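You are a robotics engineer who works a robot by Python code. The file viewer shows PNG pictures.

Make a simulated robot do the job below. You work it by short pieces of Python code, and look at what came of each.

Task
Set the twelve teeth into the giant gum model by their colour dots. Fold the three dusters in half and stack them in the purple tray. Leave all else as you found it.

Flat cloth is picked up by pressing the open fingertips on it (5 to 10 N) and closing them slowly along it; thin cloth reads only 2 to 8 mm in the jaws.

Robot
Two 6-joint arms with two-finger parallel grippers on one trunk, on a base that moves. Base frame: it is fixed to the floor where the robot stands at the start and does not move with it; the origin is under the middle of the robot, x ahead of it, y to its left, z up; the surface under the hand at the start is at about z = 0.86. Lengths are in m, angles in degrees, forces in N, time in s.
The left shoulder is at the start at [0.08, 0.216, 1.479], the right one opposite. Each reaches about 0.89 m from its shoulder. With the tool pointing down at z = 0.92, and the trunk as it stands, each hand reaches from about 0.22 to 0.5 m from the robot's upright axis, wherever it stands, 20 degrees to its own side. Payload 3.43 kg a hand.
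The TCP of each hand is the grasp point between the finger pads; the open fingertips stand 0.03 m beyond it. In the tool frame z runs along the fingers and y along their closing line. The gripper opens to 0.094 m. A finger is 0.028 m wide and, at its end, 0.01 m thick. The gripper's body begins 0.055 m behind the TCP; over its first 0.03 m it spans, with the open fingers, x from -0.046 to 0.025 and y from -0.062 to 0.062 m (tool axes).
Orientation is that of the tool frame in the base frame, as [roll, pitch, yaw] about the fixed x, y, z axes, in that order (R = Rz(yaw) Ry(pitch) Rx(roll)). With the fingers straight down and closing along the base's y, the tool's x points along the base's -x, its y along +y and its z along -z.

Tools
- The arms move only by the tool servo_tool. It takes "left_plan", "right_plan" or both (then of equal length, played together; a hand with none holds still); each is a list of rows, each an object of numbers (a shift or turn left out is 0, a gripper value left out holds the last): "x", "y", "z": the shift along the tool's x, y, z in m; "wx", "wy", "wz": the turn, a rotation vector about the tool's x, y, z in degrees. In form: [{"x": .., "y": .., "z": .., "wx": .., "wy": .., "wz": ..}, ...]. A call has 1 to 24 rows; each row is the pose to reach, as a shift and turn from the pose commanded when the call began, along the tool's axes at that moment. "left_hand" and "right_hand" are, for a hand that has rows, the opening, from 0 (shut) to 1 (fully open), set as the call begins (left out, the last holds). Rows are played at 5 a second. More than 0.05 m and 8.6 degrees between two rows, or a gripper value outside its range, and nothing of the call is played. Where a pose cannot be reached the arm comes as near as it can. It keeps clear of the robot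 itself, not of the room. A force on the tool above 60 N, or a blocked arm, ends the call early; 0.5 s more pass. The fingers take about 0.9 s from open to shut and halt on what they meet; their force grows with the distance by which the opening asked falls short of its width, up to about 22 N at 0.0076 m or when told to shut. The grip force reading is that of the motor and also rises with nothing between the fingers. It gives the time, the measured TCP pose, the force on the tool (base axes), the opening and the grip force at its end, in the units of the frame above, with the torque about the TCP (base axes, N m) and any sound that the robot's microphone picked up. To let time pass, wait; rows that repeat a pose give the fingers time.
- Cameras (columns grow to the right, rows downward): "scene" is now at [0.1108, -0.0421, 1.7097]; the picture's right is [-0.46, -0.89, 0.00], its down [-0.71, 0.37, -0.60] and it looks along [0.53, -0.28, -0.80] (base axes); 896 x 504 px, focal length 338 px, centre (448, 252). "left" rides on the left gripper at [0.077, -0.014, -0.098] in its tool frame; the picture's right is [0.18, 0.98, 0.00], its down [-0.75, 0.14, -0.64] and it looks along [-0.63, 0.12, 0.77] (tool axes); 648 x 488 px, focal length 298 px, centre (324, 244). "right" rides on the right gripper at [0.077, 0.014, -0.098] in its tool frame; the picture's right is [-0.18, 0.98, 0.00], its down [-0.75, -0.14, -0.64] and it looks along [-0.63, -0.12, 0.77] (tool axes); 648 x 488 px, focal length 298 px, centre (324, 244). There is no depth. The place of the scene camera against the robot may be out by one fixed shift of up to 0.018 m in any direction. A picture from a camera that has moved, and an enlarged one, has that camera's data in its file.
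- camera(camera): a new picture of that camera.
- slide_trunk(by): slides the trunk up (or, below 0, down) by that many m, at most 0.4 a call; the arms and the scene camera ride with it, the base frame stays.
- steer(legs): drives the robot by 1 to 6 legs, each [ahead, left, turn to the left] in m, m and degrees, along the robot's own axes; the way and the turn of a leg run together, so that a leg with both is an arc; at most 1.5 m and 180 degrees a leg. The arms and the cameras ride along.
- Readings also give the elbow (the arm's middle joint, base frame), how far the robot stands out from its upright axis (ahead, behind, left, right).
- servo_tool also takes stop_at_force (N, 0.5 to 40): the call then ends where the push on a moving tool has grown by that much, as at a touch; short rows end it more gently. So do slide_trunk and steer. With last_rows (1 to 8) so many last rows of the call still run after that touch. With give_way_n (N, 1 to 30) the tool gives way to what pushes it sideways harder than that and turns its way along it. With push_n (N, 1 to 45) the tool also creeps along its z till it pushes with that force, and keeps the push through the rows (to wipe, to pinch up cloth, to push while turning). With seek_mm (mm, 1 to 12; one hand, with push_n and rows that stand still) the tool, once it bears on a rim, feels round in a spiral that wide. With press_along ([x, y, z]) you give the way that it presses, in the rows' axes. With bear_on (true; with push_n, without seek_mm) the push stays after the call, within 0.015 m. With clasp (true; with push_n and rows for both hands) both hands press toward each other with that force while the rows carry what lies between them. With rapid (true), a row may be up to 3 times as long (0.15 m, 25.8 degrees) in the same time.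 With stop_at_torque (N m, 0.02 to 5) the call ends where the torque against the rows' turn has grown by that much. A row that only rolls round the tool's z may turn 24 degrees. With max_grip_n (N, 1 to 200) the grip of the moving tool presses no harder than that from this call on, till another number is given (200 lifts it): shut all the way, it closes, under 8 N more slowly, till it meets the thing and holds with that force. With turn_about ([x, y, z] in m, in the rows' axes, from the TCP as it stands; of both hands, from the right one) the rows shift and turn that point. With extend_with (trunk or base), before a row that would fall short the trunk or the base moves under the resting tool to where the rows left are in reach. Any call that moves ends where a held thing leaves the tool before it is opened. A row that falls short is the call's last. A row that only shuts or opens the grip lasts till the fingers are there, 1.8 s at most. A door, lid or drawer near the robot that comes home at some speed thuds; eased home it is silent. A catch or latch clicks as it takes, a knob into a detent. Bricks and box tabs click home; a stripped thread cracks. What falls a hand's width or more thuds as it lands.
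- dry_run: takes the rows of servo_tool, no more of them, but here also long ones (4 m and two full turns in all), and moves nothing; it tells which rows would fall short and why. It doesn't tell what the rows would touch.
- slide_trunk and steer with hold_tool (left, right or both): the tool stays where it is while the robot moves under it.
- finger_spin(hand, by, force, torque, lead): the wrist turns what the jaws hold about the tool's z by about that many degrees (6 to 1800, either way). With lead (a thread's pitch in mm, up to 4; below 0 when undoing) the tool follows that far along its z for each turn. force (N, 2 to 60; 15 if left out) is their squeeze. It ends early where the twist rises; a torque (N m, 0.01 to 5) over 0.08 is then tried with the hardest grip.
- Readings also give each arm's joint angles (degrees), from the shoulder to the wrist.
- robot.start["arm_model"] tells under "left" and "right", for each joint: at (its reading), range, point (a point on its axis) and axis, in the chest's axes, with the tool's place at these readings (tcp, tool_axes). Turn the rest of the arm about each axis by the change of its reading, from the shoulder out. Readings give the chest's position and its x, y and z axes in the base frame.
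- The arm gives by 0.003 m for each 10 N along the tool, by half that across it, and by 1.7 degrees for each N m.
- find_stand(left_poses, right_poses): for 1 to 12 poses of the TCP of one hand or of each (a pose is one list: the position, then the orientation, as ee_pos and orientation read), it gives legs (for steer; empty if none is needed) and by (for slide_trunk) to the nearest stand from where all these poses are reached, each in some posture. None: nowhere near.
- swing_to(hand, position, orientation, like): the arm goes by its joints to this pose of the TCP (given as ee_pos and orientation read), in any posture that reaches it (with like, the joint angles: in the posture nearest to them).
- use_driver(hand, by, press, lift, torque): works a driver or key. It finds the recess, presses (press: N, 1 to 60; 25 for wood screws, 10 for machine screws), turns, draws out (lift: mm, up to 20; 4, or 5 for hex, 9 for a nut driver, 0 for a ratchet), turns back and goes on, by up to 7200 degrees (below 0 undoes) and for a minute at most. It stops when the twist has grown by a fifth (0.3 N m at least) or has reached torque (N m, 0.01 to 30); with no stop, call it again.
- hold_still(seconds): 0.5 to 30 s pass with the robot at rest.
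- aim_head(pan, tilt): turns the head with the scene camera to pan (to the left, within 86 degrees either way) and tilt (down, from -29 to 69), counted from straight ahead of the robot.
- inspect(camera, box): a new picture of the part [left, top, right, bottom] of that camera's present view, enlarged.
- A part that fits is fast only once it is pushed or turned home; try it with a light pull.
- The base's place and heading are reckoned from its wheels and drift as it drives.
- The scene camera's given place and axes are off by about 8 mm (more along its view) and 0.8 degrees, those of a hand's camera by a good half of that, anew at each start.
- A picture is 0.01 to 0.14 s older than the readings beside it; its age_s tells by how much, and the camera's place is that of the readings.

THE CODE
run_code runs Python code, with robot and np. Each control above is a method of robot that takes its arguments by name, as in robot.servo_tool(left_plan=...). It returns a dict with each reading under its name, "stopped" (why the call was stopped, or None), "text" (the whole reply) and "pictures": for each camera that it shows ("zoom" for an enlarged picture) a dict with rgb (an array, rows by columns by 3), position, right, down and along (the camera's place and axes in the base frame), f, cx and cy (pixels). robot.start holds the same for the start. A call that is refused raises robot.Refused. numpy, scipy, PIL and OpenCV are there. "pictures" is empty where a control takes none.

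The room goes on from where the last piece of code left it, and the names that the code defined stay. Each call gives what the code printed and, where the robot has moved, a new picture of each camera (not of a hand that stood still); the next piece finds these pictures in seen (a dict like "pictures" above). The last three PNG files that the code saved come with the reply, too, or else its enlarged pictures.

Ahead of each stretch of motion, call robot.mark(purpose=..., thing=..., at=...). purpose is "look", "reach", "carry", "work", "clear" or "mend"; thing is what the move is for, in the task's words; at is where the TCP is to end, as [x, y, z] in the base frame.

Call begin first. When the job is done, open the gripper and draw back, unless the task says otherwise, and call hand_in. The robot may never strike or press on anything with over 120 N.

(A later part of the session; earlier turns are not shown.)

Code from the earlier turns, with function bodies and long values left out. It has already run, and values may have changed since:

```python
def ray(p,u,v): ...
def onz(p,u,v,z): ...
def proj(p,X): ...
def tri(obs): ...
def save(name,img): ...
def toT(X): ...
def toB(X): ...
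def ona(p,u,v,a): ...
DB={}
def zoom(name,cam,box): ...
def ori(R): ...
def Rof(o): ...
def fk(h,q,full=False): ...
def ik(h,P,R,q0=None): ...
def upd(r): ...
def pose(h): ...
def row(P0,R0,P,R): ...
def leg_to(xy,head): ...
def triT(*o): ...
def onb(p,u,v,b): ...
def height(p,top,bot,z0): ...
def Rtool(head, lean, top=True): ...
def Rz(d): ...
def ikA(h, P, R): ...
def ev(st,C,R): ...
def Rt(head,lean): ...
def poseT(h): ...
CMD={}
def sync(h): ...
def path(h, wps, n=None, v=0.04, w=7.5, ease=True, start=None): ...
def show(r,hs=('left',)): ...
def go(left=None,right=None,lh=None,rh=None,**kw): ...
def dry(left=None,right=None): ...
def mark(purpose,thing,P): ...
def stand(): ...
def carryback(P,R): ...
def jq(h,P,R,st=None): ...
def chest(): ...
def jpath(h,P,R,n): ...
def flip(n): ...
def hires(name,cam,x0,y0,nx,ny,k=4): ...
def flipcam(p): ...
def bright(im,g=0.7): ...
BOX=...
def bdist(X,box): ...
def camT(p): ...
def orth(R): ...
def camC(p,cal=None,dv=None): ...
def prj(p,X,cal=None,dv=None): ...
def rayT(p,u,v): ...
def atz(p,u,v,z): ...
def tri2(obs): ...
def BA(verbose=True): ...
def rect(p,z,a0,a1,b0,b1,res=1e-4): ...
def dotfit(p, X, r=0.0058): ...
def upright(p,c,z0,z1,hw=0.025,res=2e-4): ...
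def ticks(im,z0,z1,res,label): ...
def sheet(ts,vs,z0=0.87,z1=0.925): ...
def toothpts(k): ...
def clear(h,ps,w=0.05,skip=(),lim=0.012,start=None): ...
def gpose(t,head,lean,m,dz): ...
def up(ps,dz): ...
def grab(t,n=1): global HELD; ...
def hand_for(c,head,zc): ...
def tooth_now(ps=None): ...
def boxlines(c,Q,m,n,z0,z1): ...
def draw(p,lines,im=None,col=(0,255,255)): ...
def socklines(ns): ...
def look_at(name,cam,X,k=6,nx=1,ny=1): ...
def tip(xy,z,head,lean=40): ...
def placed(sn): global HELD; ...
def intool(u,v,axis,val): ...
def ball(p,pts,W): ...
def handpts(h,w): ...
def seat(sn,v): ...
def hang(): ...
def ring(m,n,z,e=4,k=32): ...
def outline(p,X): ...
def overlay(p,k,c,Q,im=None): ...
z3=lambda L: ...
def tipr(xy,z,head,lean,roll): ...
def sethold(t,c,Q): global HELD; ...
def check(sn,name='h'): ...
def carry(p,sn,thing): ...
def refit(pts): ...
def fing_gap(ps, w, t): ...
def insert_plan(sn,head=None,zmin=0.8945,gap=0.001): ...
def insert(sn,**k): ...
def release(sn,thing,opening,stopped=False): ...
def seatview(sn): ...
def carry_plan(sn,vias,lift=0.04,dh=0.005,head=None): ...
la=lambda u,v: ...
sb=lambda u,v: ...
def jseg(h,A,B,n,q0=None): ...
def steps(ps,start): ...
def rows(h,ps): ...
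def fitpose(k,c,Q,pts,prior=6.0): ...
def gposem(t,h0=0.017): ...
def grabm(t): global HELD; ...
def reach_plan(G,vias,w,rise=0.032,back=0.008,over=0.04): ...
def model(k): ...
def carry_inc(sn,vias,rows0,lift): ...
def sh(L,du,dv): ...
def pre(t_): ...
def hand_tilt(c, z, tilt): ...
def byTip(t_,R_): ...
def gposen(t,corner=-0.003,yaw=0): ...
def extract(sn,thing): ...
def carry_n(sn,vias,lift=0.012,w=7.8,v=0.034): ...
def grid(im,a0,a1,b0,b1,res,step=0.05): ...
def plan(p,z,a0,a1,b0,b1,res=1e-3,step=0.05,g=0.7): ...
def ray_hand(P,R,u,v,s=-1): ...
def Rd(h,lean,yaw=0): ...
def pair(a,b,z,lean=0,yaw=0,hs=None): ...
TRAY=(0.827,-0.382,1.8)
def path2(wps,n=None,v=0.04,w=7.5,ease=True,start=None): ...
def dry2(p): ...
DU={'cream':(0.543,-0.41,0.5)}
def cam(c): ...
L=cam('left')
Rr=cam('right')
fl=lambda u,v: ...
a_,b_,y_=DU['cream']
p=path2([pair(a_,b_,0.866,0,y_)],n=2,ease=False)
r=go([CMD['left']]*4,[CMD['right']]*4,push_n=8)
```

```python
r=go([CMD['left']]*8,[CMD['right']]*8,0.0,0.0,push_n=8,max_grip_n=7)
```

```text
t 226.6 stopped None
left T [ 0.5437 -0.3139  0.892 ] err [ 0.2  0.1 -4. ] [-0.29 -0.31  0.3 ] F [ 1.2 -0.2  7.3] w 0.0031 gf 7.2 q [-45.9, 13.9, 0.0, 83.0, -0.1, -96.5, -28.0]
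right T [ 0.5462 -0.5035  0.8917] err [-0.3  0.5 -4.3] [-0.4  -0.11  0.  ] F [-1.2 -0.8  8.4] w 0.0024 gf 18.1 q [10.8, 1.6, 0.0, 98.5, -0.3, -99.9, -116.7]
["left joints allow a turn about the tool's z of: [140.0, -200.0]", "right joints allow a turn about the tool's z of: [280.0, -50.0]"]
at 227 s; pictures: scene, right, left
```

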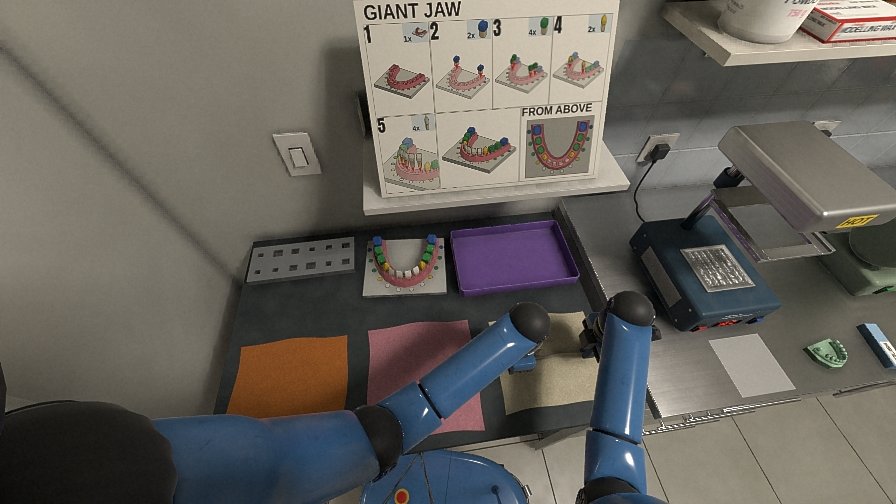

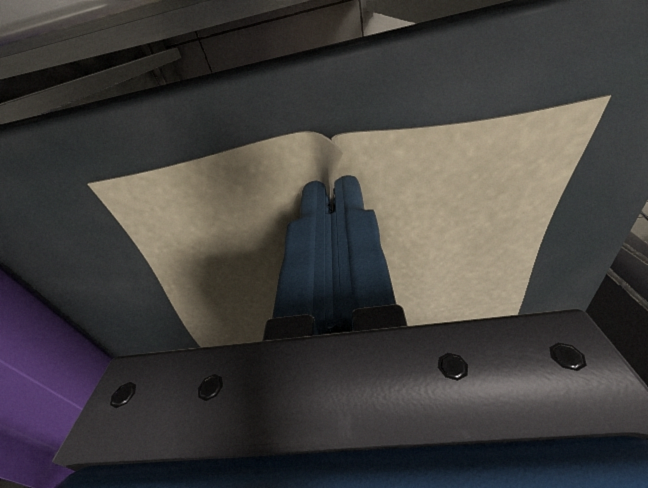

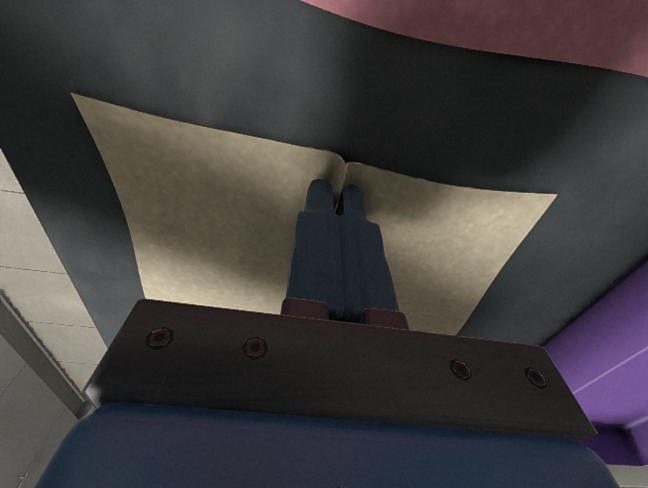

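```python
L=cam('left');Rr=cam('right')
z=0.863
cl=[atz(L,*fl(*uv),z) for uv in((71,92.5),(557,195))];cr=[atz(Rr,*fl(*uv),z) for uv in((611,95.5),(87.5,183))]
print(cl,cr,np.mean(cl,0),np.mean(cr,0),np.linalg.norm(cl[0]-cl[1]),np.linalg.norm(cr[0]-cr[1]))
a=look_at('pl','left',poseT('left')[0]+[0,0.015,-0.02],4);b=look_at('pr','right',poseT('right')[0]+[0,-0.015,-0.02],4)
save('a.png',np.hstack([bright(a['rgb']),bright(b['rgb'])]))
a=hires('ps','scene',470,280,1,1,4);save('b.png',bright(a['rgb']))
print(robot.hold_still.__doc__ if False else '')
```

```text
[array([ 0.4352, -0.2835,  0.863 ]), array([ 0.6494, -0.2844,  0.863 ])] [array([ 0.4363, -0.5342,  0.863 ]), array([ 0.656 , -0.5353,  0.863 ])] [ 0.5423 -0.284   0.863 ] [ 0.5461 -0.5348  0.863 ] 0.21424434682079693 0.21971992870266657
at 227 s; pictures: a.png, b.png
```

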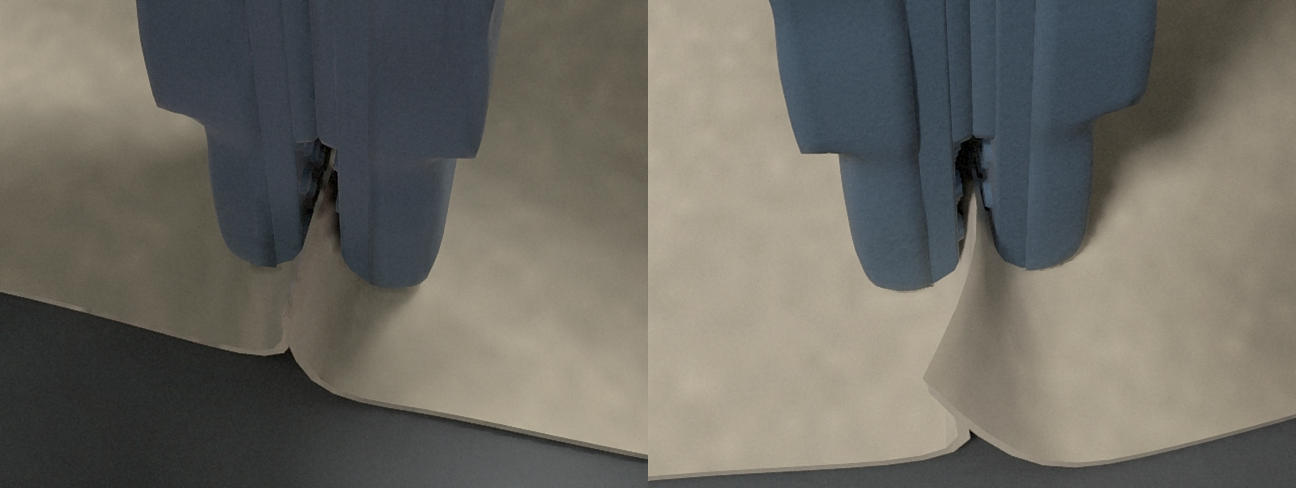

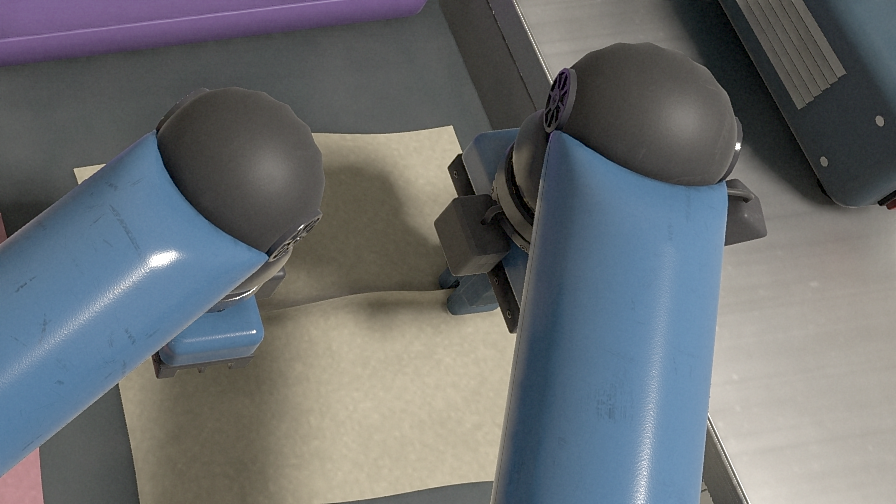

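```python
sync('left');sync('right')
a_,b_,y_=DU['cream']
p=path2([pair(a_,b_,0.89,0,y_),pair(a_+0.003,b_,0.945,14,y_),pair(a_+0.02,b_+0.004,0.995,28,y_),pair(0.62,b_+0.012,1.015,40,1.3)],v=0.022,w=5.5)
for h in p:clear(h,p[h],0.003,lim=0.03,skip=('table',))
if dry2(p):
    mark('carry','cream duster',pair(0.79,TRAY[1],0.88,36,TRAY[2])['left'][0]);r=go(p['left'],p['right'],0.0,0.0,max_grip_n=200)
```

```text
clear {} J4min 83.0 J6min -106.0
clear {} J4min 99.0 J6min -105.0
10 [array([0.021, 5.345]), array([0.022, 5.388])] every row is in reach
t 229.8 stopped None
left T [ 0.5998 -0.3031  1.0332] err [ 1.2 -0.7 -4.8] [ 0.19  0.3  -0.5 ] F [-0.9 -0.6 -1.4] w 0.0027 gf 7.2 q [-54.6, 10.3, 0.0, 105.2, -37.4, -97.9, -31.0]
right T [ 0.6027 -0.4935  1.0336] err [-0.1 -1.1 -4.4] [ 0.4   0.11 -0.1 ] F [-0.5 -0.7 -1.5] w 0.0024 gf 17.6 q [16.1, -5.8, 0.0, 123.9, 20.5, -83.4, -118.0]
["left joints allow a turn about the tool's z of: [140.0, -200.0]", "right joints allow a turn about the tool's z of: [290.0, -50.0]"]
at 230 s; pictures: scene, right, left
```

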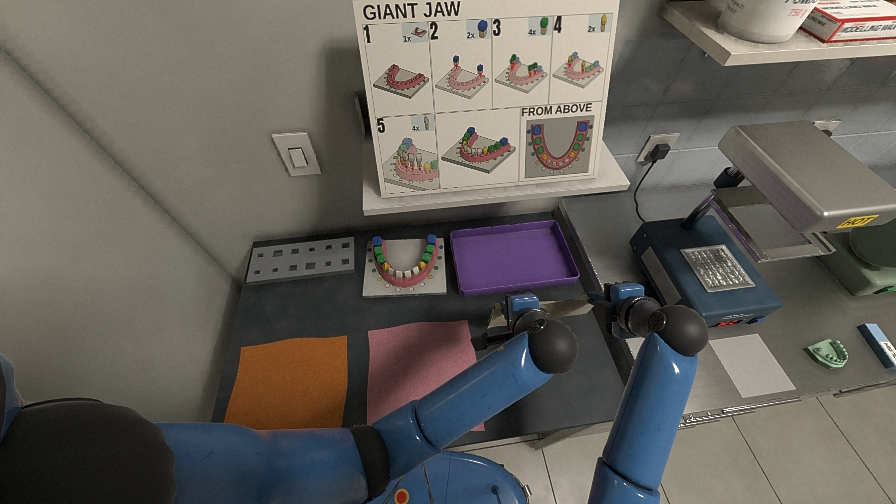

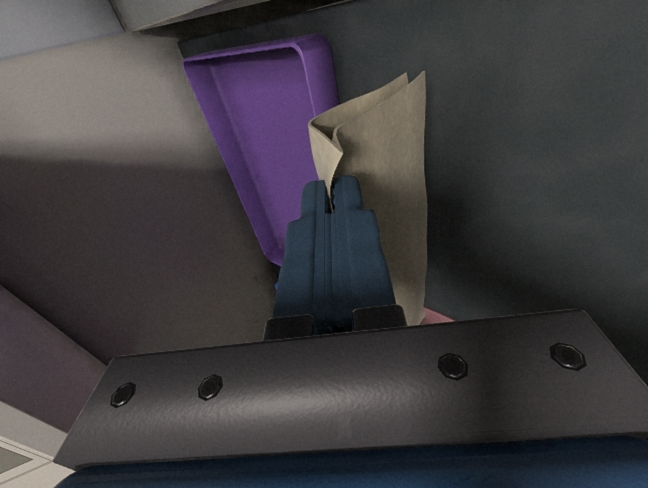

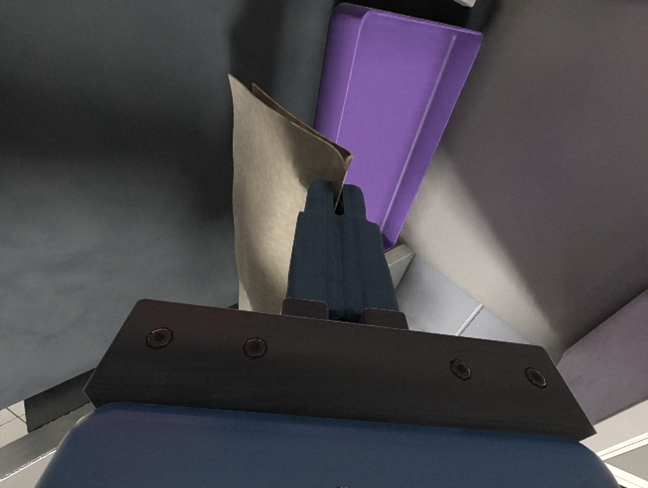

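```python
sync('left');sync('right')
L=cam('left');Rr=cam('right')
def atb(p,u,v,b):
    o,d=rayT(p,u,v);return o+d*(b-o[1])/d[1]
def tips(h):
    P,R=poseT(h);return P+0.03*R[:,2]
print(tips('left'),tips('right'))
for uv in((229,73),(252,82),(351,157)):print('L',atb(L,*fl(*uv),tips('left')[1]+0.029))
for uv in((425,70),(406,72),(309,122)):print('R',atb(Rr,*fl(*uv),tips('right')[1]-0.029))
a=hires('pl','left',200,50,1,1,3);b=hires('pr','right',260,50,1,1,3) if False else (None,None)
```

```text
[ 0.619  -0.3028  1.0101] [ 0.622  -0.493   1.0106]
L [ 0.6245 -0.2738  0.8907]
L [ 0.6309 -0.2738  0.9094]
L [ 0.619  -0.2738  1.0159]
R [ 0.6337 -0.522   0.8949]
R [ 0.645  -0.522   0.8986]
R [ 0.6524 -0.522   0.9881]
at 231 s; pictures: 573_zoom.png
```

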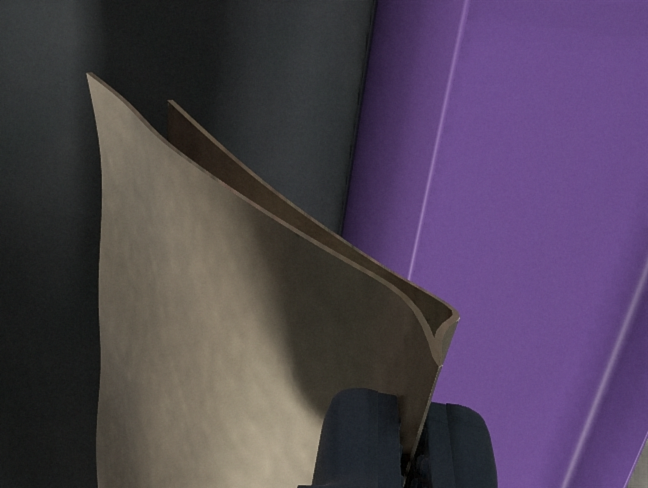

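```python
a=zoom('pl','left',[190,55,406,217]);b=zoom('pr','right',[255,55,471,217])
save('a.png',np.hstack([bright(a['rgb'][::-1,::-1]),bright(b['rgb'][::-1,::-1])]))
a=hires('ps','scene',450,250,1,1,4);save('b.png',bright(a['rgb']))
```

```text
at 231 s; pictures: a.png, b.png
```

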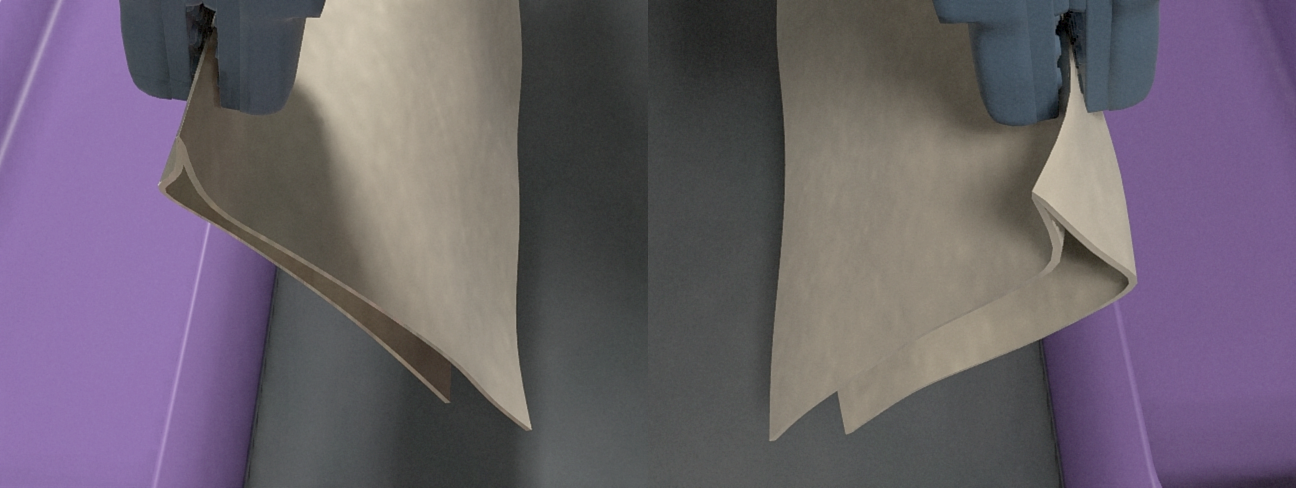

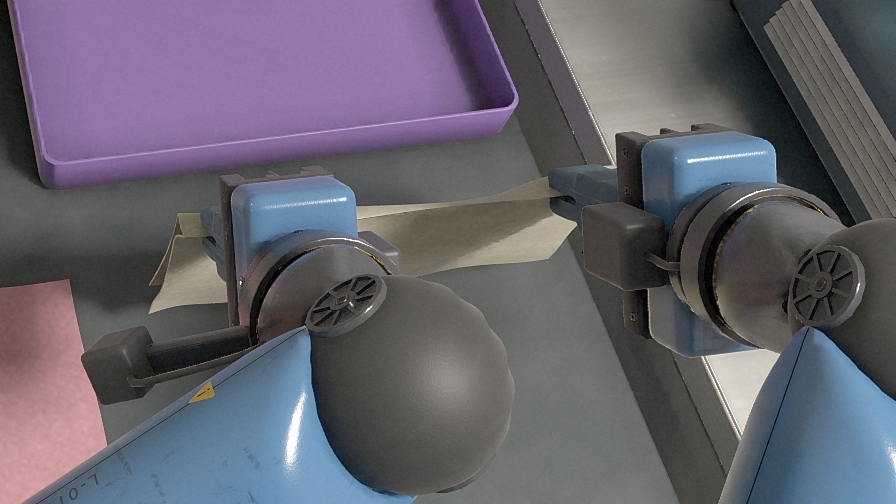

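```python
BOX.pop('tray',None)
BOX.update({'trayF':((0.722,-0.545,0.86),(0.737,-0.218,0.902)),'trayB':((0.918,-0.545,0.86),(0.932,-0.218,0.902)),'trayL':((0.722,-0.228,0.86),(0.932,-0.216,0.902)),'trayR':((0.722,-0.547,0.86),(0.932,-0.535,0.902)),'floor':((0.73,-0.54,0.86),(0.925,-0.22,0.865))})
def tr(a,z,lean,db=0):
    c=np.array(TRAY[:2])+(Rz(TRAY[2])@[a-TRAY[0],db,0])[:2];return pair(c[0],c[1],z,lean,TRAY[2])
p=path2([tr(0.70,1.028,46),tr(0.78,1.026,53),tr(0.85,1.008,55),tr(0.882,0.988,55)],v=0.024,w=5)
for h in p:clear(h,p[h],0.003,lim=0.05)
if dry2(p):
    r=go(p['left'],p['right'])
```

```text
clear {'body/shelf': np.float64(39.4), 'wrist/shelf': np.float64(39.6), 'forearm/shelf': np.float64(37.6)} J4min 70.0 J6min -97.0
clear {'body/shelf': np.float64(37.8), 'wrist/shelf': np.float64(35.6), 'forearm/shelf': np.float64(33.6)} J4min 74.0 J6min -83.0
13 [array([0.022, 1.992]), array([0.022, 2.014])] every row is in reach
t 234.1 stopped None
left T [ 0.8537 -0.2858  1.0049] err [-0.7  0.3 -0.3] [0.19 0.21 0.3 ] F [-1.   0.1 -0.7] w 0.0027 gf 7.5 q [-30.5, 26.1, 0.0, 69.5, -43.9, -60.7, -32.6]
right T [ 0.8601 -0.4751  1.0055] err [-0.3  0.9  0.3] [-0.31  0.19  0.3 ] F [-1.3 -1.2  0.1] w 0.0024 gf 17.7 q [1.1, 23.1, 0.0, 74.3, 20.4, -45.9, -115.4]
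["left joints allow a turn about the tool's z of: [140.0, -200.0]", "right joints allow a turn about the tool's z of: [280.0, -50.0]"]
at 234 s; pictures: scene, right, left
```

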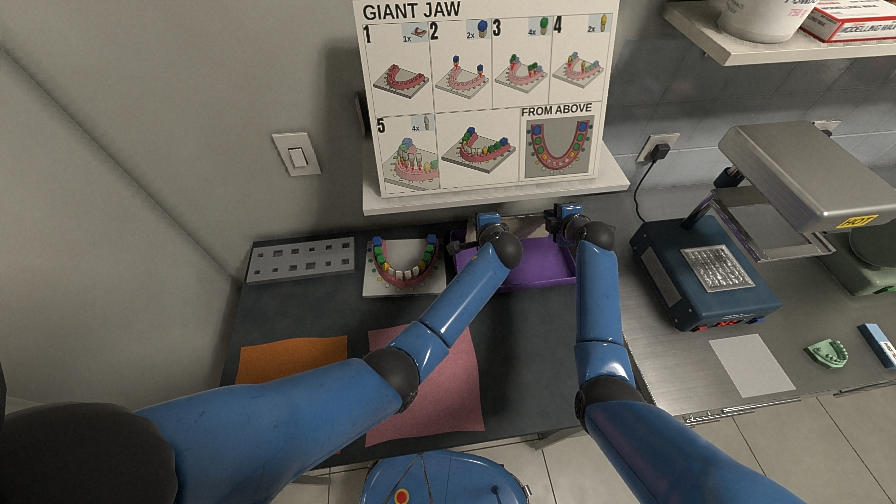

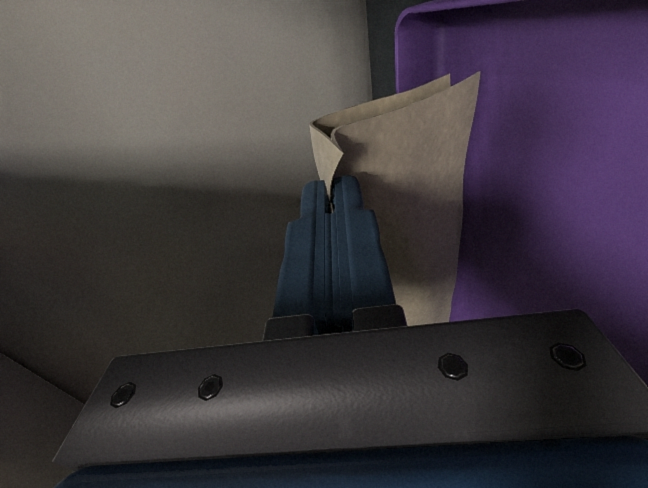

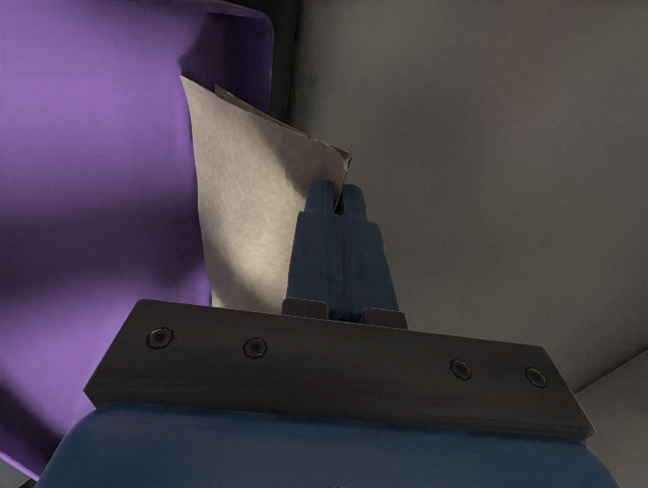

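```python
L=cam('left');Rr=cam('right')
print(tips('left'),tips('right'))
for uv in((180,74),(215,85)):print('L',atb(L,*fl(*uv),tips('left')[1]+0.029))
for uv in((480,71),(450,73)):print('R',atb(Rr,*fl(*uv),tips('right')[1]-0.029))
print('rim L',atz(L,*fl(272,40),0.9),atz(L,*fl(235,2),0.9),'rim R',atz(Rr,*fl(396,60),0.9),atz(Rr,*fl(440,2),0.9))
lay=[tr(0.872,0.972,54),tr(0.853,0.952,50),tr(0.83,0.928,46),tr(0.803,0.902,40),tr(0.783,0.884,35)]
p=path2(lay,v=0.012,w=5)
for h in p:clear(h,p[h],0.003,lim=0.03)
for h in p:clear(h,[p[h][-1]],0.022,lim=0.03,start=p[h][-1])
dry2(p)
```

```text
[ 0.8782 -0.2848  0.9876] [ 0.8846 -0.4743  0.9882]
L [ 0.8812 -0.2558  0.8703]
L [ 0.8881 -0.2558  0.8922]
R [ 0.8925 -0.5033  0.8723]
R [ 0.9067 -0.5033  0.8802]
rim L [ 0.9235 -0.23    0.9   ] [ 0.8946 -0.2159  0.9   ] rim R [ 0.9312 -0.5137  0.9   ] [ 0.902  -0.5395  0.9   ]
clear {'finger/table': np.float64(15.4), 'finger/trayF': np.float64(5.4), 'finger/floor': np.float64(12.4)} J4min 68.0 J6min -68.0
clear {'finger/table': np.float64(15.4), 'finger/trayF': np.float64(9.8), 'finger/floor': np.float64(12.4)} J4min 74.0 J6min -59.0
clear {'finger/table': np.float64(10.0), 'finger/trayF': np.float64(-2.9), 'finger/floor': np.float64(7.0)} J4min 68.0 J6min -68.0
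clear {'finger/table': np.float64(10.0), 'finger/trayF': np.float64(1.0), 'finger/floor': np.float64(7.0)} J4min 76.0 J6min -59.0
13 [array([0.011, 2.292]), array([0.011, 2.292])] every row is in reach
at 235 s; pictures: scene
```

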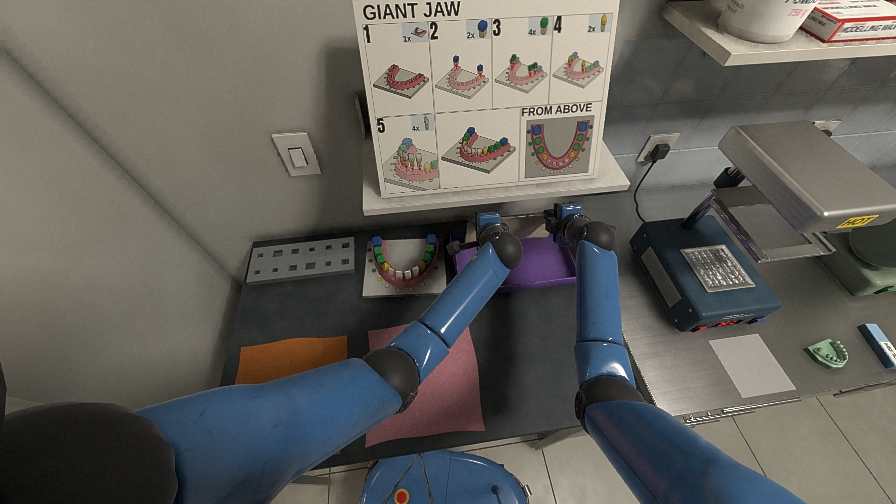

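```python
BOX['trayF']=((0.722,-0.545,0.86),(0.7345,-0.218,0.902))
lay=[tr(0.880,0.977,54),tr(0.862,0.959,50),tr(0.835,0.933,43),tr(0.805,0.905,35),tr(0.777,0.882,26)]
p=path2(lay,v=0.012,w=5)
for h in p:clear(h,p[h],0.003,lim=0.03)
for h in p:clear(h,[p[h][-1]],0.016,lim=0.03,start=p[h][-1])
if dry2(p):r=go(p['left'],p['right'])
```

```text
clear {'finger/table': np.float64(15.0), 'finger/trayF': np.float64(7.5), 'finger/floor': np.float64(12.0)} J4min 67.0 J6min -74.0
clear {'finger/table': np.float64(15.0), 'finger/trayF': np.float64(12.6), 'finger/floor': np.float64(12.0)} J4min 73.0 J6min -69.0
clear {'finger/table': np.float64(12.1), 'finger/trayF': np.float64(1.1), 'finger/floor': np.float64(9.1)} J4min 67.0 J6min -74.0
clear {'finger/table': np.float64(12.1), 'finger/trayF': np.float64(6.1), 'finger/floor': np.float64(9.1)} J4min 73.0 J6min -69.0
13 [array([0.011, 3.237]), array([0.011, 3.237])] every row is in reach
t 238.5 stopped None
left T [ 0.7605 -0.2887  0.9088] err [-0.4  0.3 -0.2] [0.1 0.1 0.1] F [ 1.2 -0.3  1.1] w 0.0027 gf 7.4 q [-31.8, 24.2, 0.0, 67.1, -20.0, -74.5, -38.8]
right T [ 0.7668 -0.4784  0.909 ] err [-0.1  0.6  0. ] [ 0.01 -0.2   0.  ] F [-0.5 -0.5 -0.3] w 0.0024 gf 17.7 q [1.7, 20.3, 0.0, 73.1, 8.5, -68.6, -109.7]
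["left joints allow a turn about the tool's z of: [130.0, -210.0]", "right joints allow a turn about the tool's z of: [280.0, -60.0]"]
at 238 s; pictures: scene, right, left
```

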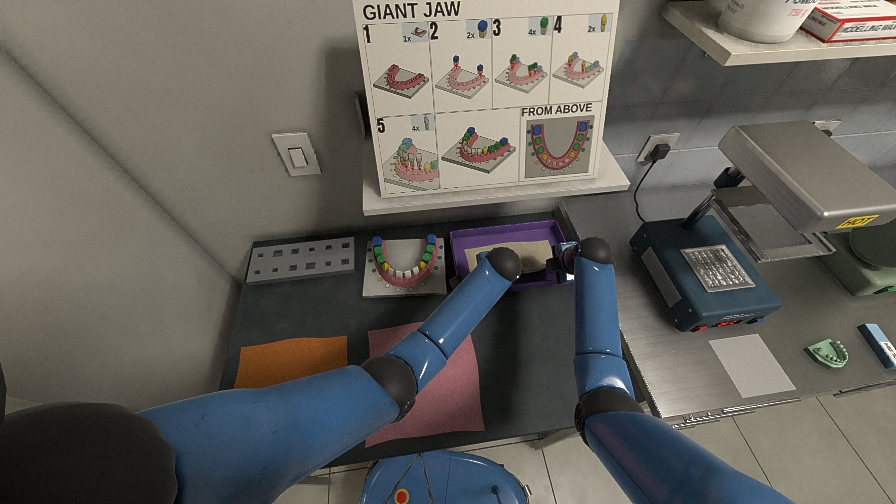

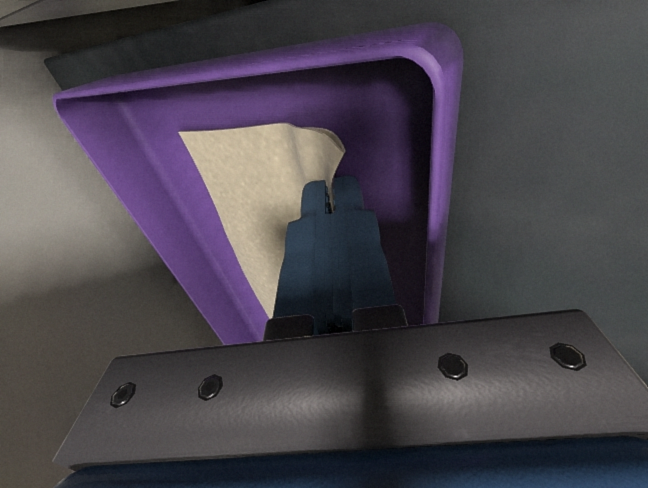

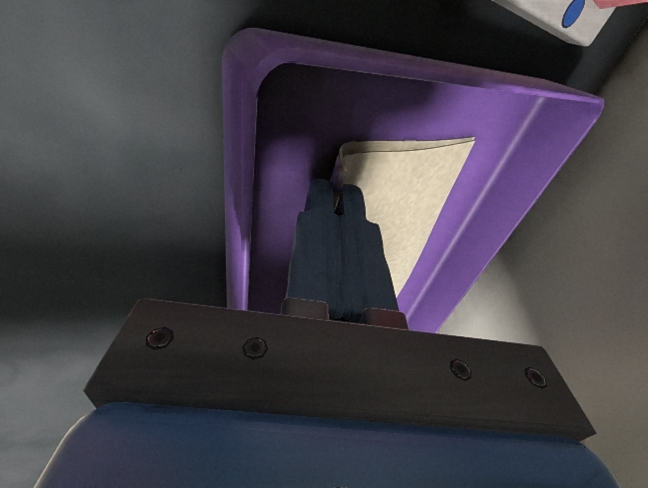

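```python
out=[tr(0.777,0.882,26),tr(0.773,0.892,26),tr(0.765,0.912,25),tr(0.752,0.937,23),tr(0.73,0.952,19)]
p={h:[x[h] for x in out] for h in('left','right')}
for h in p:clear(h,p[h],0.017,lim=0.02)
mark('clear','cream duster',p['left'][-1][0]);r=go(p['left'],p['right'],0.18,0.18)
a=hires('ps','scene',400,196,1,1,4);save('b.png',bright(a['rgb']))
```

```text
clear {'finger/table': np.float64(11.9), 'finger/trayF': np.float64(0.7), 'finger/floor': np.float64(8.9)} J4min 67.0 J6min -94.0
clear {'finger/table': np.float64(11.9), 'finger/trayF': np.float64(5.6), 'finger/floor': np.float64(8.9)} J4min 73.0 J6min -91.0
t 240.4 stopped None
left T [ 0.7168 -0.2903  0.9803] err [-0.5  0.1 -0.1] [0.09 0.2  0.2 ] F [ 0.3  0.1 -0.8] w 0.0167 gf 0.0 q [-33.6, 22.7, 0.0, 84.1, -14.5, -94.5, -42.2]
right T [ 0.7225 -0.4799  0.9813] err [-0.8  0.4  0.9] [-0.09 -0.2   0.  ] F [ 0.6 -0.8 -0.5] w 0.0173 gf 0.0 q [2.5, 18.1, 0.0, 91.1, 6.1, -90.9, -108.1]
["left joints allow a turn about the tool's z of: [130.0, -210.0]", "right joints allow a turn about the tool's z of: [280.0, -60.0]"]
at 240 s; pictures: scene, right, left, b.png
```

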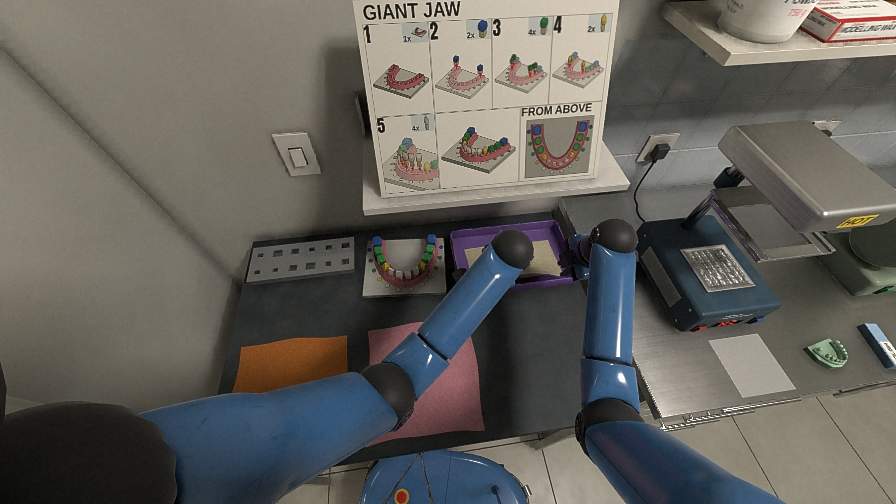

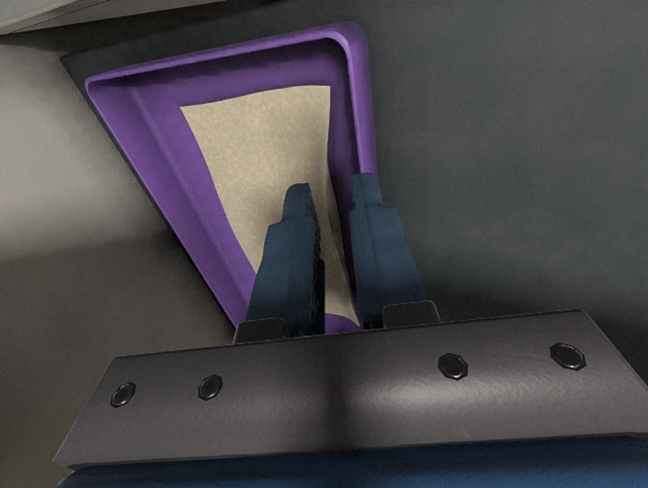

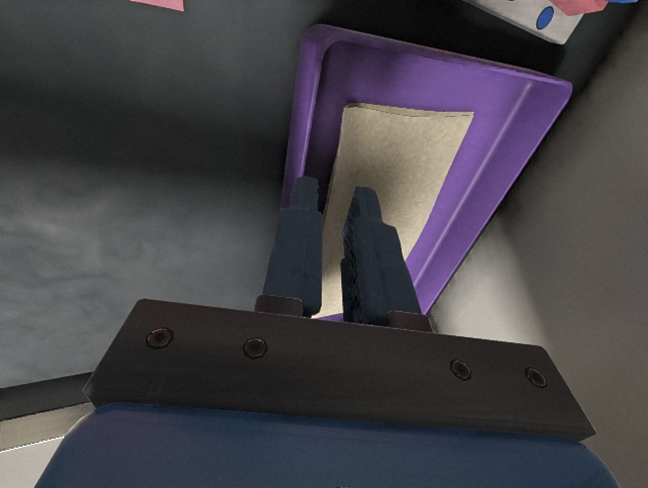

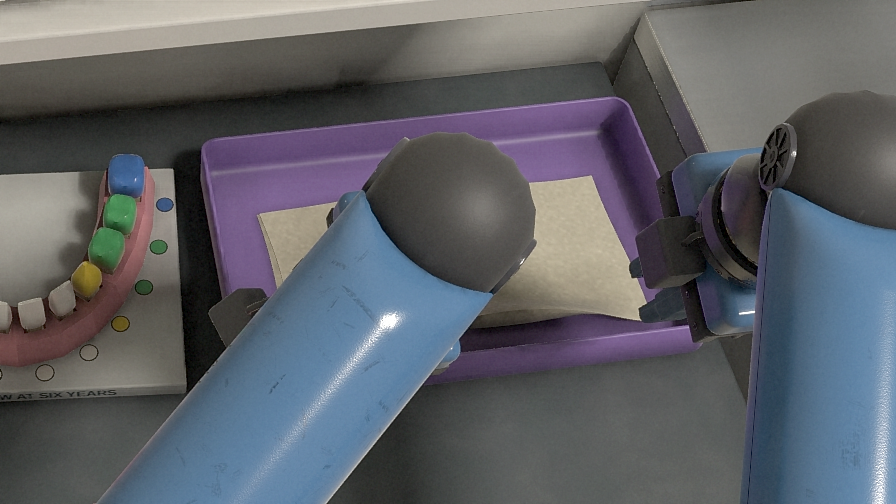

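```python
DU['pink']=(0.536,-0.109,0.6);a_,b_,y_=DU['pink']
p=path2([pair(0.64,-0.29,0.94,7,1.2),pair(a_+0.01,b_-0.018,0.905,0,y_),pair(a_,b_,0.885,0,y_)])
for h in p:clear(h,p[h],0.06,lim=0.025)
if dry2(p):
    mark('reach','pink duster',pair(a_,b_,0.862,0,y_)['left'][0]);r=go(p['left'],p['right'],0.64,0.64)
    a=hires('ps','scene',400,196,1,1,4);save('b.png',bright(a['rgb']))
```

```text
clear {'finger/table': np.float64(23.0)} J4min 85.0 J6min -109.0
clear {'finger/table': np.float64(23.0)} J4min 91.0 J6min -108.0
10 [array([0.038, 3.629]), array([0.039, 3.616])] every row is in reach
t 243.1 stopped None
left T [ 0.5335 -0.0145  0.916 ] err [-1.6 -0.5  1. ] [-0.   0.2  0.2] F [-0.4  0.   0.5] w 0.0598 gf 0.0 q [-7.9, -20.7, 0.0, 123.6, 0.1, -103.2, -66.3]
right T [ 0.5365 -0.2043  0.9147] err [-0.5 -0.3 -0.3] [-0.2 -0.1  0. ] F [-1.2 -1.5 -0.8] w 0.0598 gf 0.1 q [-38.7, -0.7, 0.0, 105.4, -0.2, -104.6, -67.0]
["left joints allow a turn about the tool's z of: [100.0, -230.0]", "right joints allow a turn about the tool's z of: [240.0, -100.0]"]
at 243 s; pictures: scene, right, left, b.png
```

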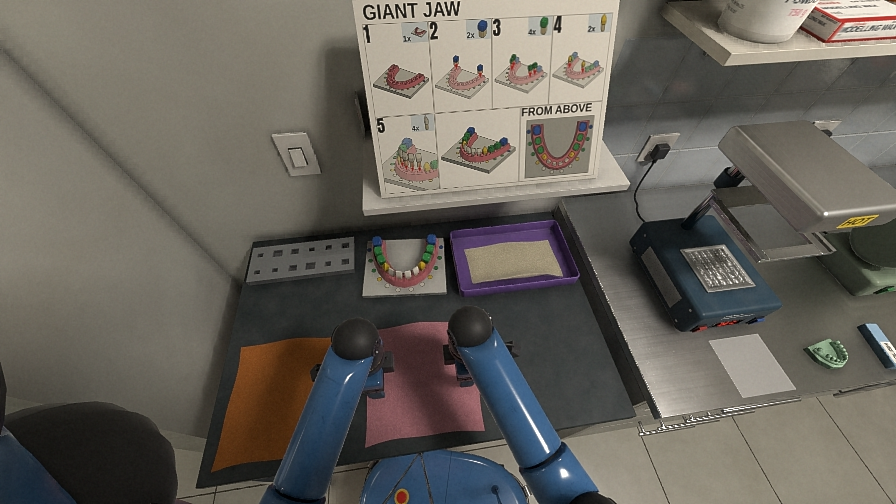

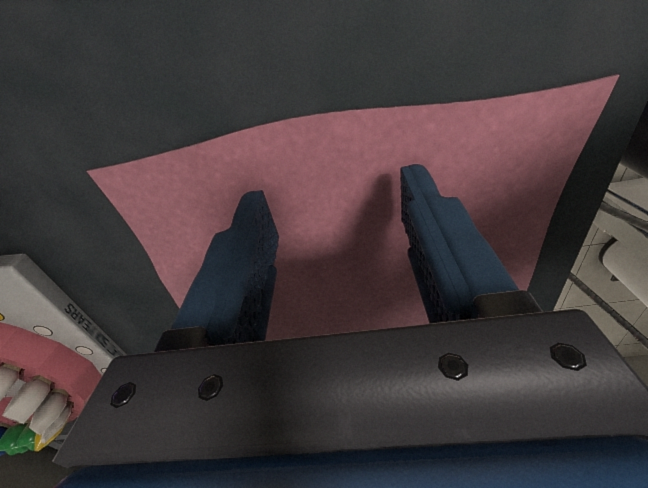

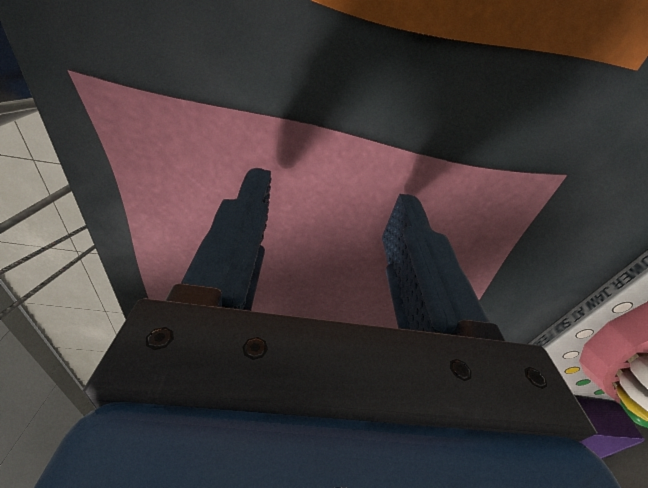

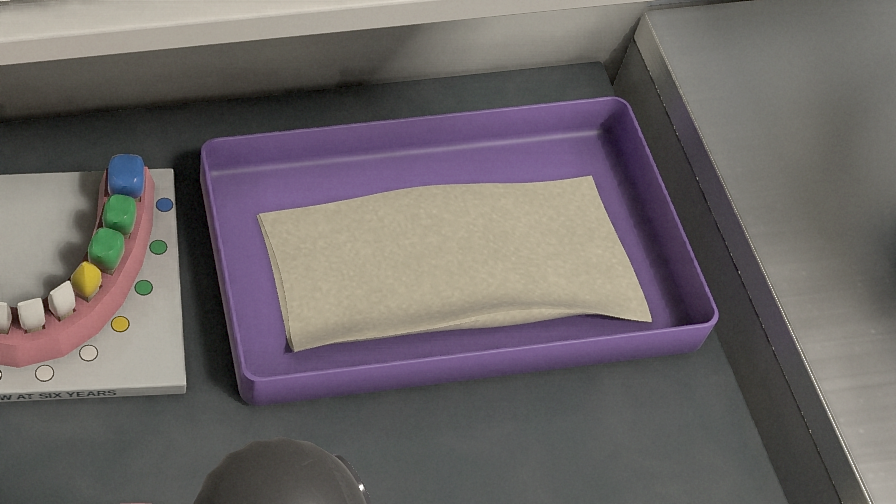

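```python
DB['cream_in']=DB['ps']
L=cam('left');Rr=cam('right')
def midline(uvL,uvR,z=0.863):
    cl=[atz(L,*fl(*uv),z) for uv in uvL];cr=[atz(Rr,*fl(*uv),z) for uv in uvR];ml,mr=np.mean(cl,0),np.mean(cr,0)
    print(ml,mr,np.linalg.norm(cl[0]-cl[1]),np.linalg.norm(cr[0]-cr[1]));c=(ml+mr)/2
    return (c[0]+0.0005,c[1],np.degrees(np.arctan2(mr[0]-ml[0],ml[1]-mr[1])))
DU['pink']=midline(((68,70),(566.5,175)),((619,74),(86.5,170.5)));print(DU['pink'])
def press(name):
    a_,b_,y_=DU[name]
    p=path2([pair(a_,b_,0.866,0,y_)],n=2,ease=False)
    r=go(p['left'],p['right'])
    mark('work',name+' duster',pair(a_,b_,0.862,0,y_)['left'][0])
    return go([CMD['left']]*4,[CMD['right']]*4,push_n=8)
if abs(DU['pink'][0]-0.536)<0.006 and abs(DU['pink'][1]+0.109)<0.006:r=press('pink')
```

```text
[0.5332 0.0171 0.863 ] [ 0.5358 -0.2347  0.863 ] 0.24984297756204935 0.25617535531586144
(np.float64(0.5349821583733236), np.float64(-0.10882661761968072), np.float64(0.6003644642813478))
t 243.9 stopped None
left T [ 0.5326 -0.0141  0.8975] err [-1.4 -0.2  1.5] [-0.   0.3  0.2] F [-1.1  0.6  2.1] w 0.0598 gf 0.0 q [-8.0, -21.0, 0.0, 120.5, 0.1, -99.7, -66.3]
right T [ 0.5355 -0.2038  0.8958] err [-0.5  0.1 -0.2] [-0.2 -0.1 -0. ] F [-0.2 -0.5 -0.6] w 0.0598 gf 0.1 q [-38.7, -1.1, 0.0, 102.4, -0.2, -101.2, -66.9]
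["left joints allow a turn about the tool's z of: [100.0, -230.0]", "right joints allow a turn about the tool's z of: [240.0, -100.0]"]
t 245.0 stopped None
left T [ 0.5321 -0.0142  0.892 ] err [-1.9 -0.4 -4. ] [-0.   0.2  0.2] F [-1.4  1.   4.2] w 0.0598 gf 0.0 q [-8.0, -21.1, 0.0, 119.5, 0.1, -98.7, -66.3]
right T [ 0.5358 -0.2037  0.8916] err [-0.1  0.1 -4.4] [-0.3 -0.1 -0. ] F [-1.6 -1.7  9.9] w 0.0598 gf 0.1 q [-38.7, -1.0, 0.0, 101.4, -0.3, -100.5, -66.9]
["left joints allow a turn about the tool's z of: [100.0, -230.0]", "right joints allow a turn about the tool's z of: [240.0, -100.0]"]
at 245 s; pictures: scene, right, left
```

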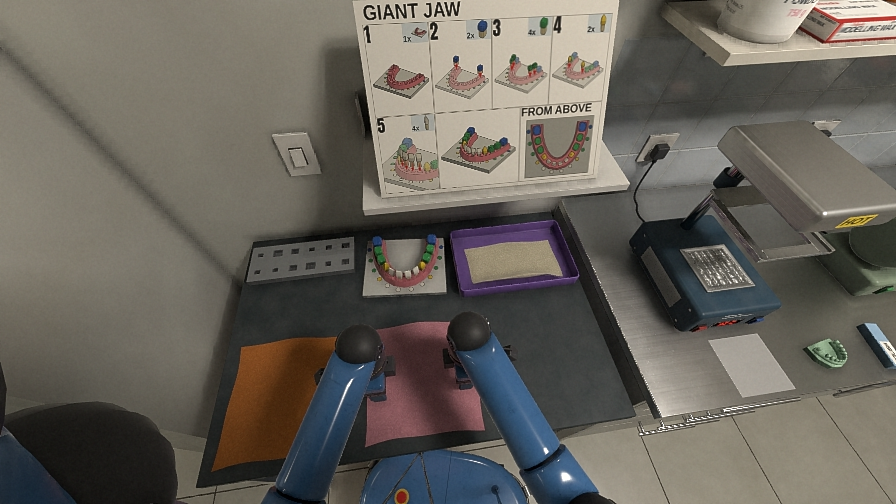

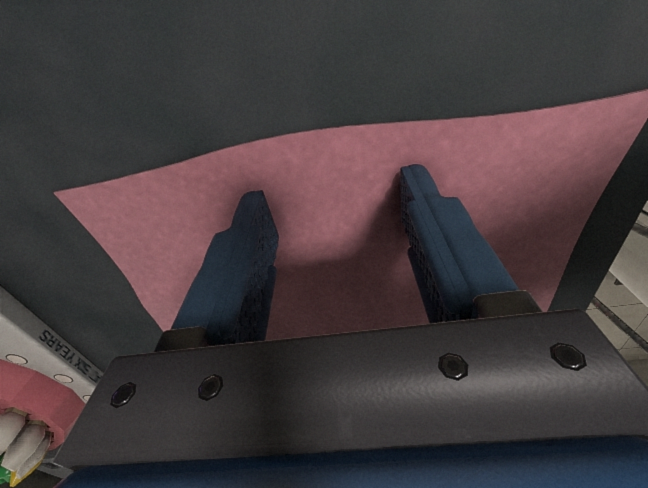

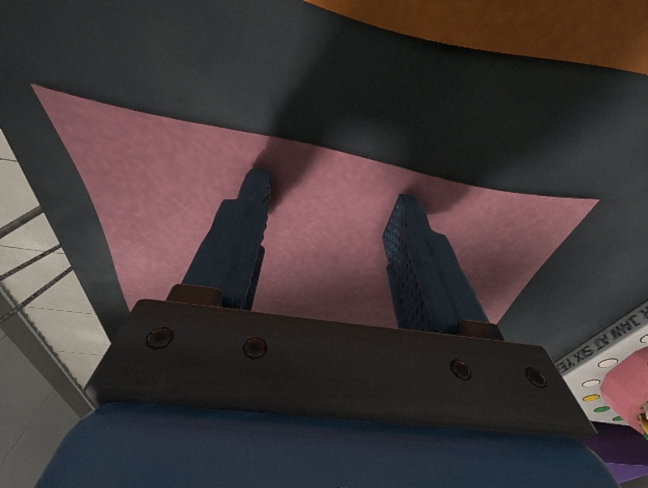

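```python
r=go([CMD['left']]*2,[CMD['right']]*2,push_n=8)
if r['left_wrist_force'][2]>5.5 and r['right_wrist_force'][2]>5.5:
    r=go([CMD['left']]*4,[CMD['right']]*4,0.0,0.0,push_n=8,max_grip_n=7)
```

```text
t 245.5 stopped None
left T [ 0.5319 -0.0143  0.8918] err [-2.1 -0.4 -4.2] [0.1 0.1 0.2] F [-1.   1.2  7.9] w 0.0598 gf 0.1 q [-8.1, -21.2, 0.0, 119.5, 0.0, -98.5, -66.2]
right T [ 0.5358 -0.2037  0.8917] err [-0.1  0.1 -4.3] [-0.3 -0.1 -0. ] F [-1.1 -1.6  7.4] w 0.0598 gf 0.1 q [-38.7, -1.0, 0.0, 101.5, -0.3, -100.5, -66.9]
["left joints allow a turn about the tool's z of: [100.0, -230.0]", "right joints allow a turn about the tool's z of: [240.0, -100.0]"]
t 252.5 stopped None
left T [ 0.5305 -0.0143  0.8917] err [-3.5 -0.5 -4.3] [0.1 0.1 0.3] F [-4.4 -0.5  8.6] w 0.0031 gf 7.5 q [-8.1, -21.3, 0.0, 119.5, 0.0, -98.5, -66.0]
right T [ 0.5356 -0.2033  0.8917] err [-0.4  0.5 -4.3] [ 0.  -0.2  0.1] F [-0.8  0.4  5.9] w 0.0024 gf 20.7 q [-38.7, -1.0, 0.0, 101.4, -0.1, -100.3, -66.9]
["left joints allow a turn about the tool's z of: [100.0, -230.0]", "right joints allow a turn about the tool's z of: [240.0, -100.0]"]
at 253 s; pictures: scene, right, left
```

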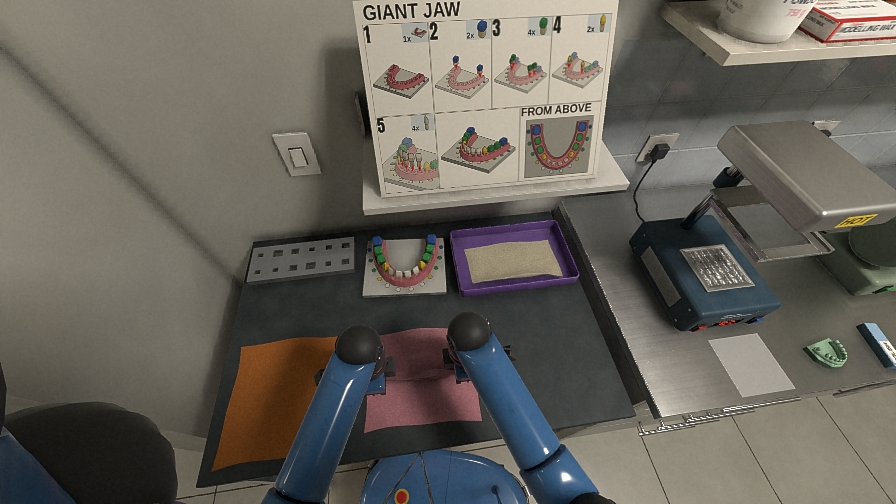

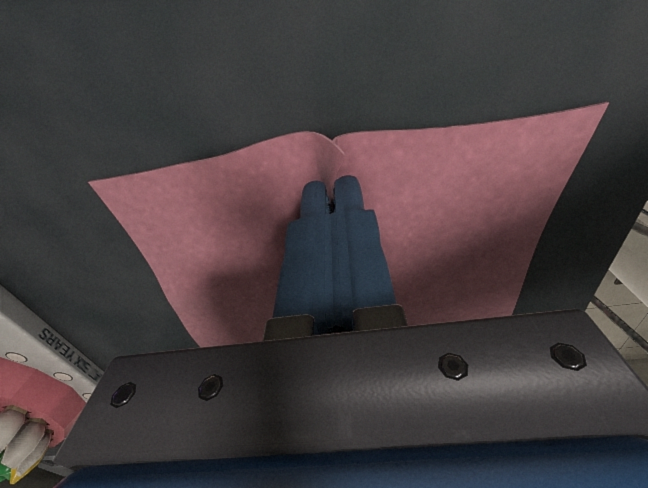

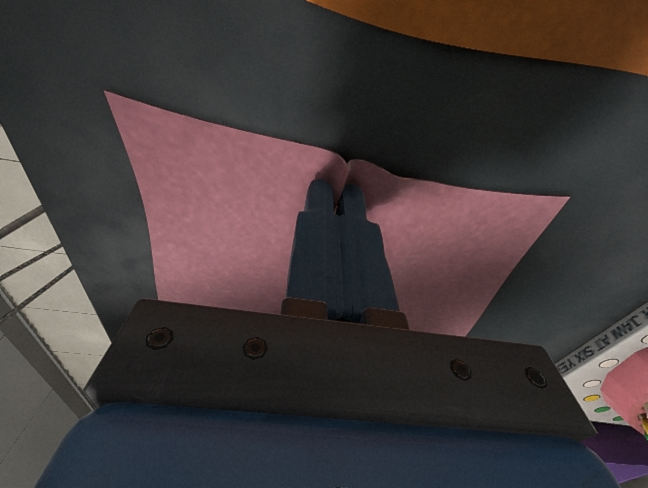

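```python
L=cam('left');Rr=cam('right')
z=0.863
cl=[atz(L,*fl(*uv),z) for uv in((104,90),(571,197))];cr=[atz(Rr,*fl(*uv),z) for uv in((609,102),(88.5,182))]
print(cl,cr,np.mean(cl,0),np.mean(cr,0),np.linalg.norm(cl[0]-cl[1]),np.linalg.norm(cr[0]-cr[1]),tips('left'),tips('right'))
a=look_at('pl','left',poseT('left')[0]+[0,0.015,-0.02],4);b=look_at('pr','right',poseT('right')[0]+[0,-0.015,-0.02],4)
save('a.png',np.hstack([bright(a['rgb']),bright(b['rgb'])]))
a=hires('ps','scene',310,315,1,1,4);save('b.png',bright(a['rgb']))
```

```text
[array([0.434, 0.02 , 0.863]), array([0.6422, 0.0157, 0.863 ])] [array([ 0.4258, -0.2313,  0.863 ]), array([ 0.6448, -0.2355,  0.863 ])] [0.5381 0.0179 0.863 ] [ 0.5353 -0.2334  0.863 ] 0.20823216101688655 0.21906760792822288 [ 0.5304 -0.0143  0.8617] [ 0.5357 -0.2033  0.8617]
at 253 s; pictures: a.png, b.png
```

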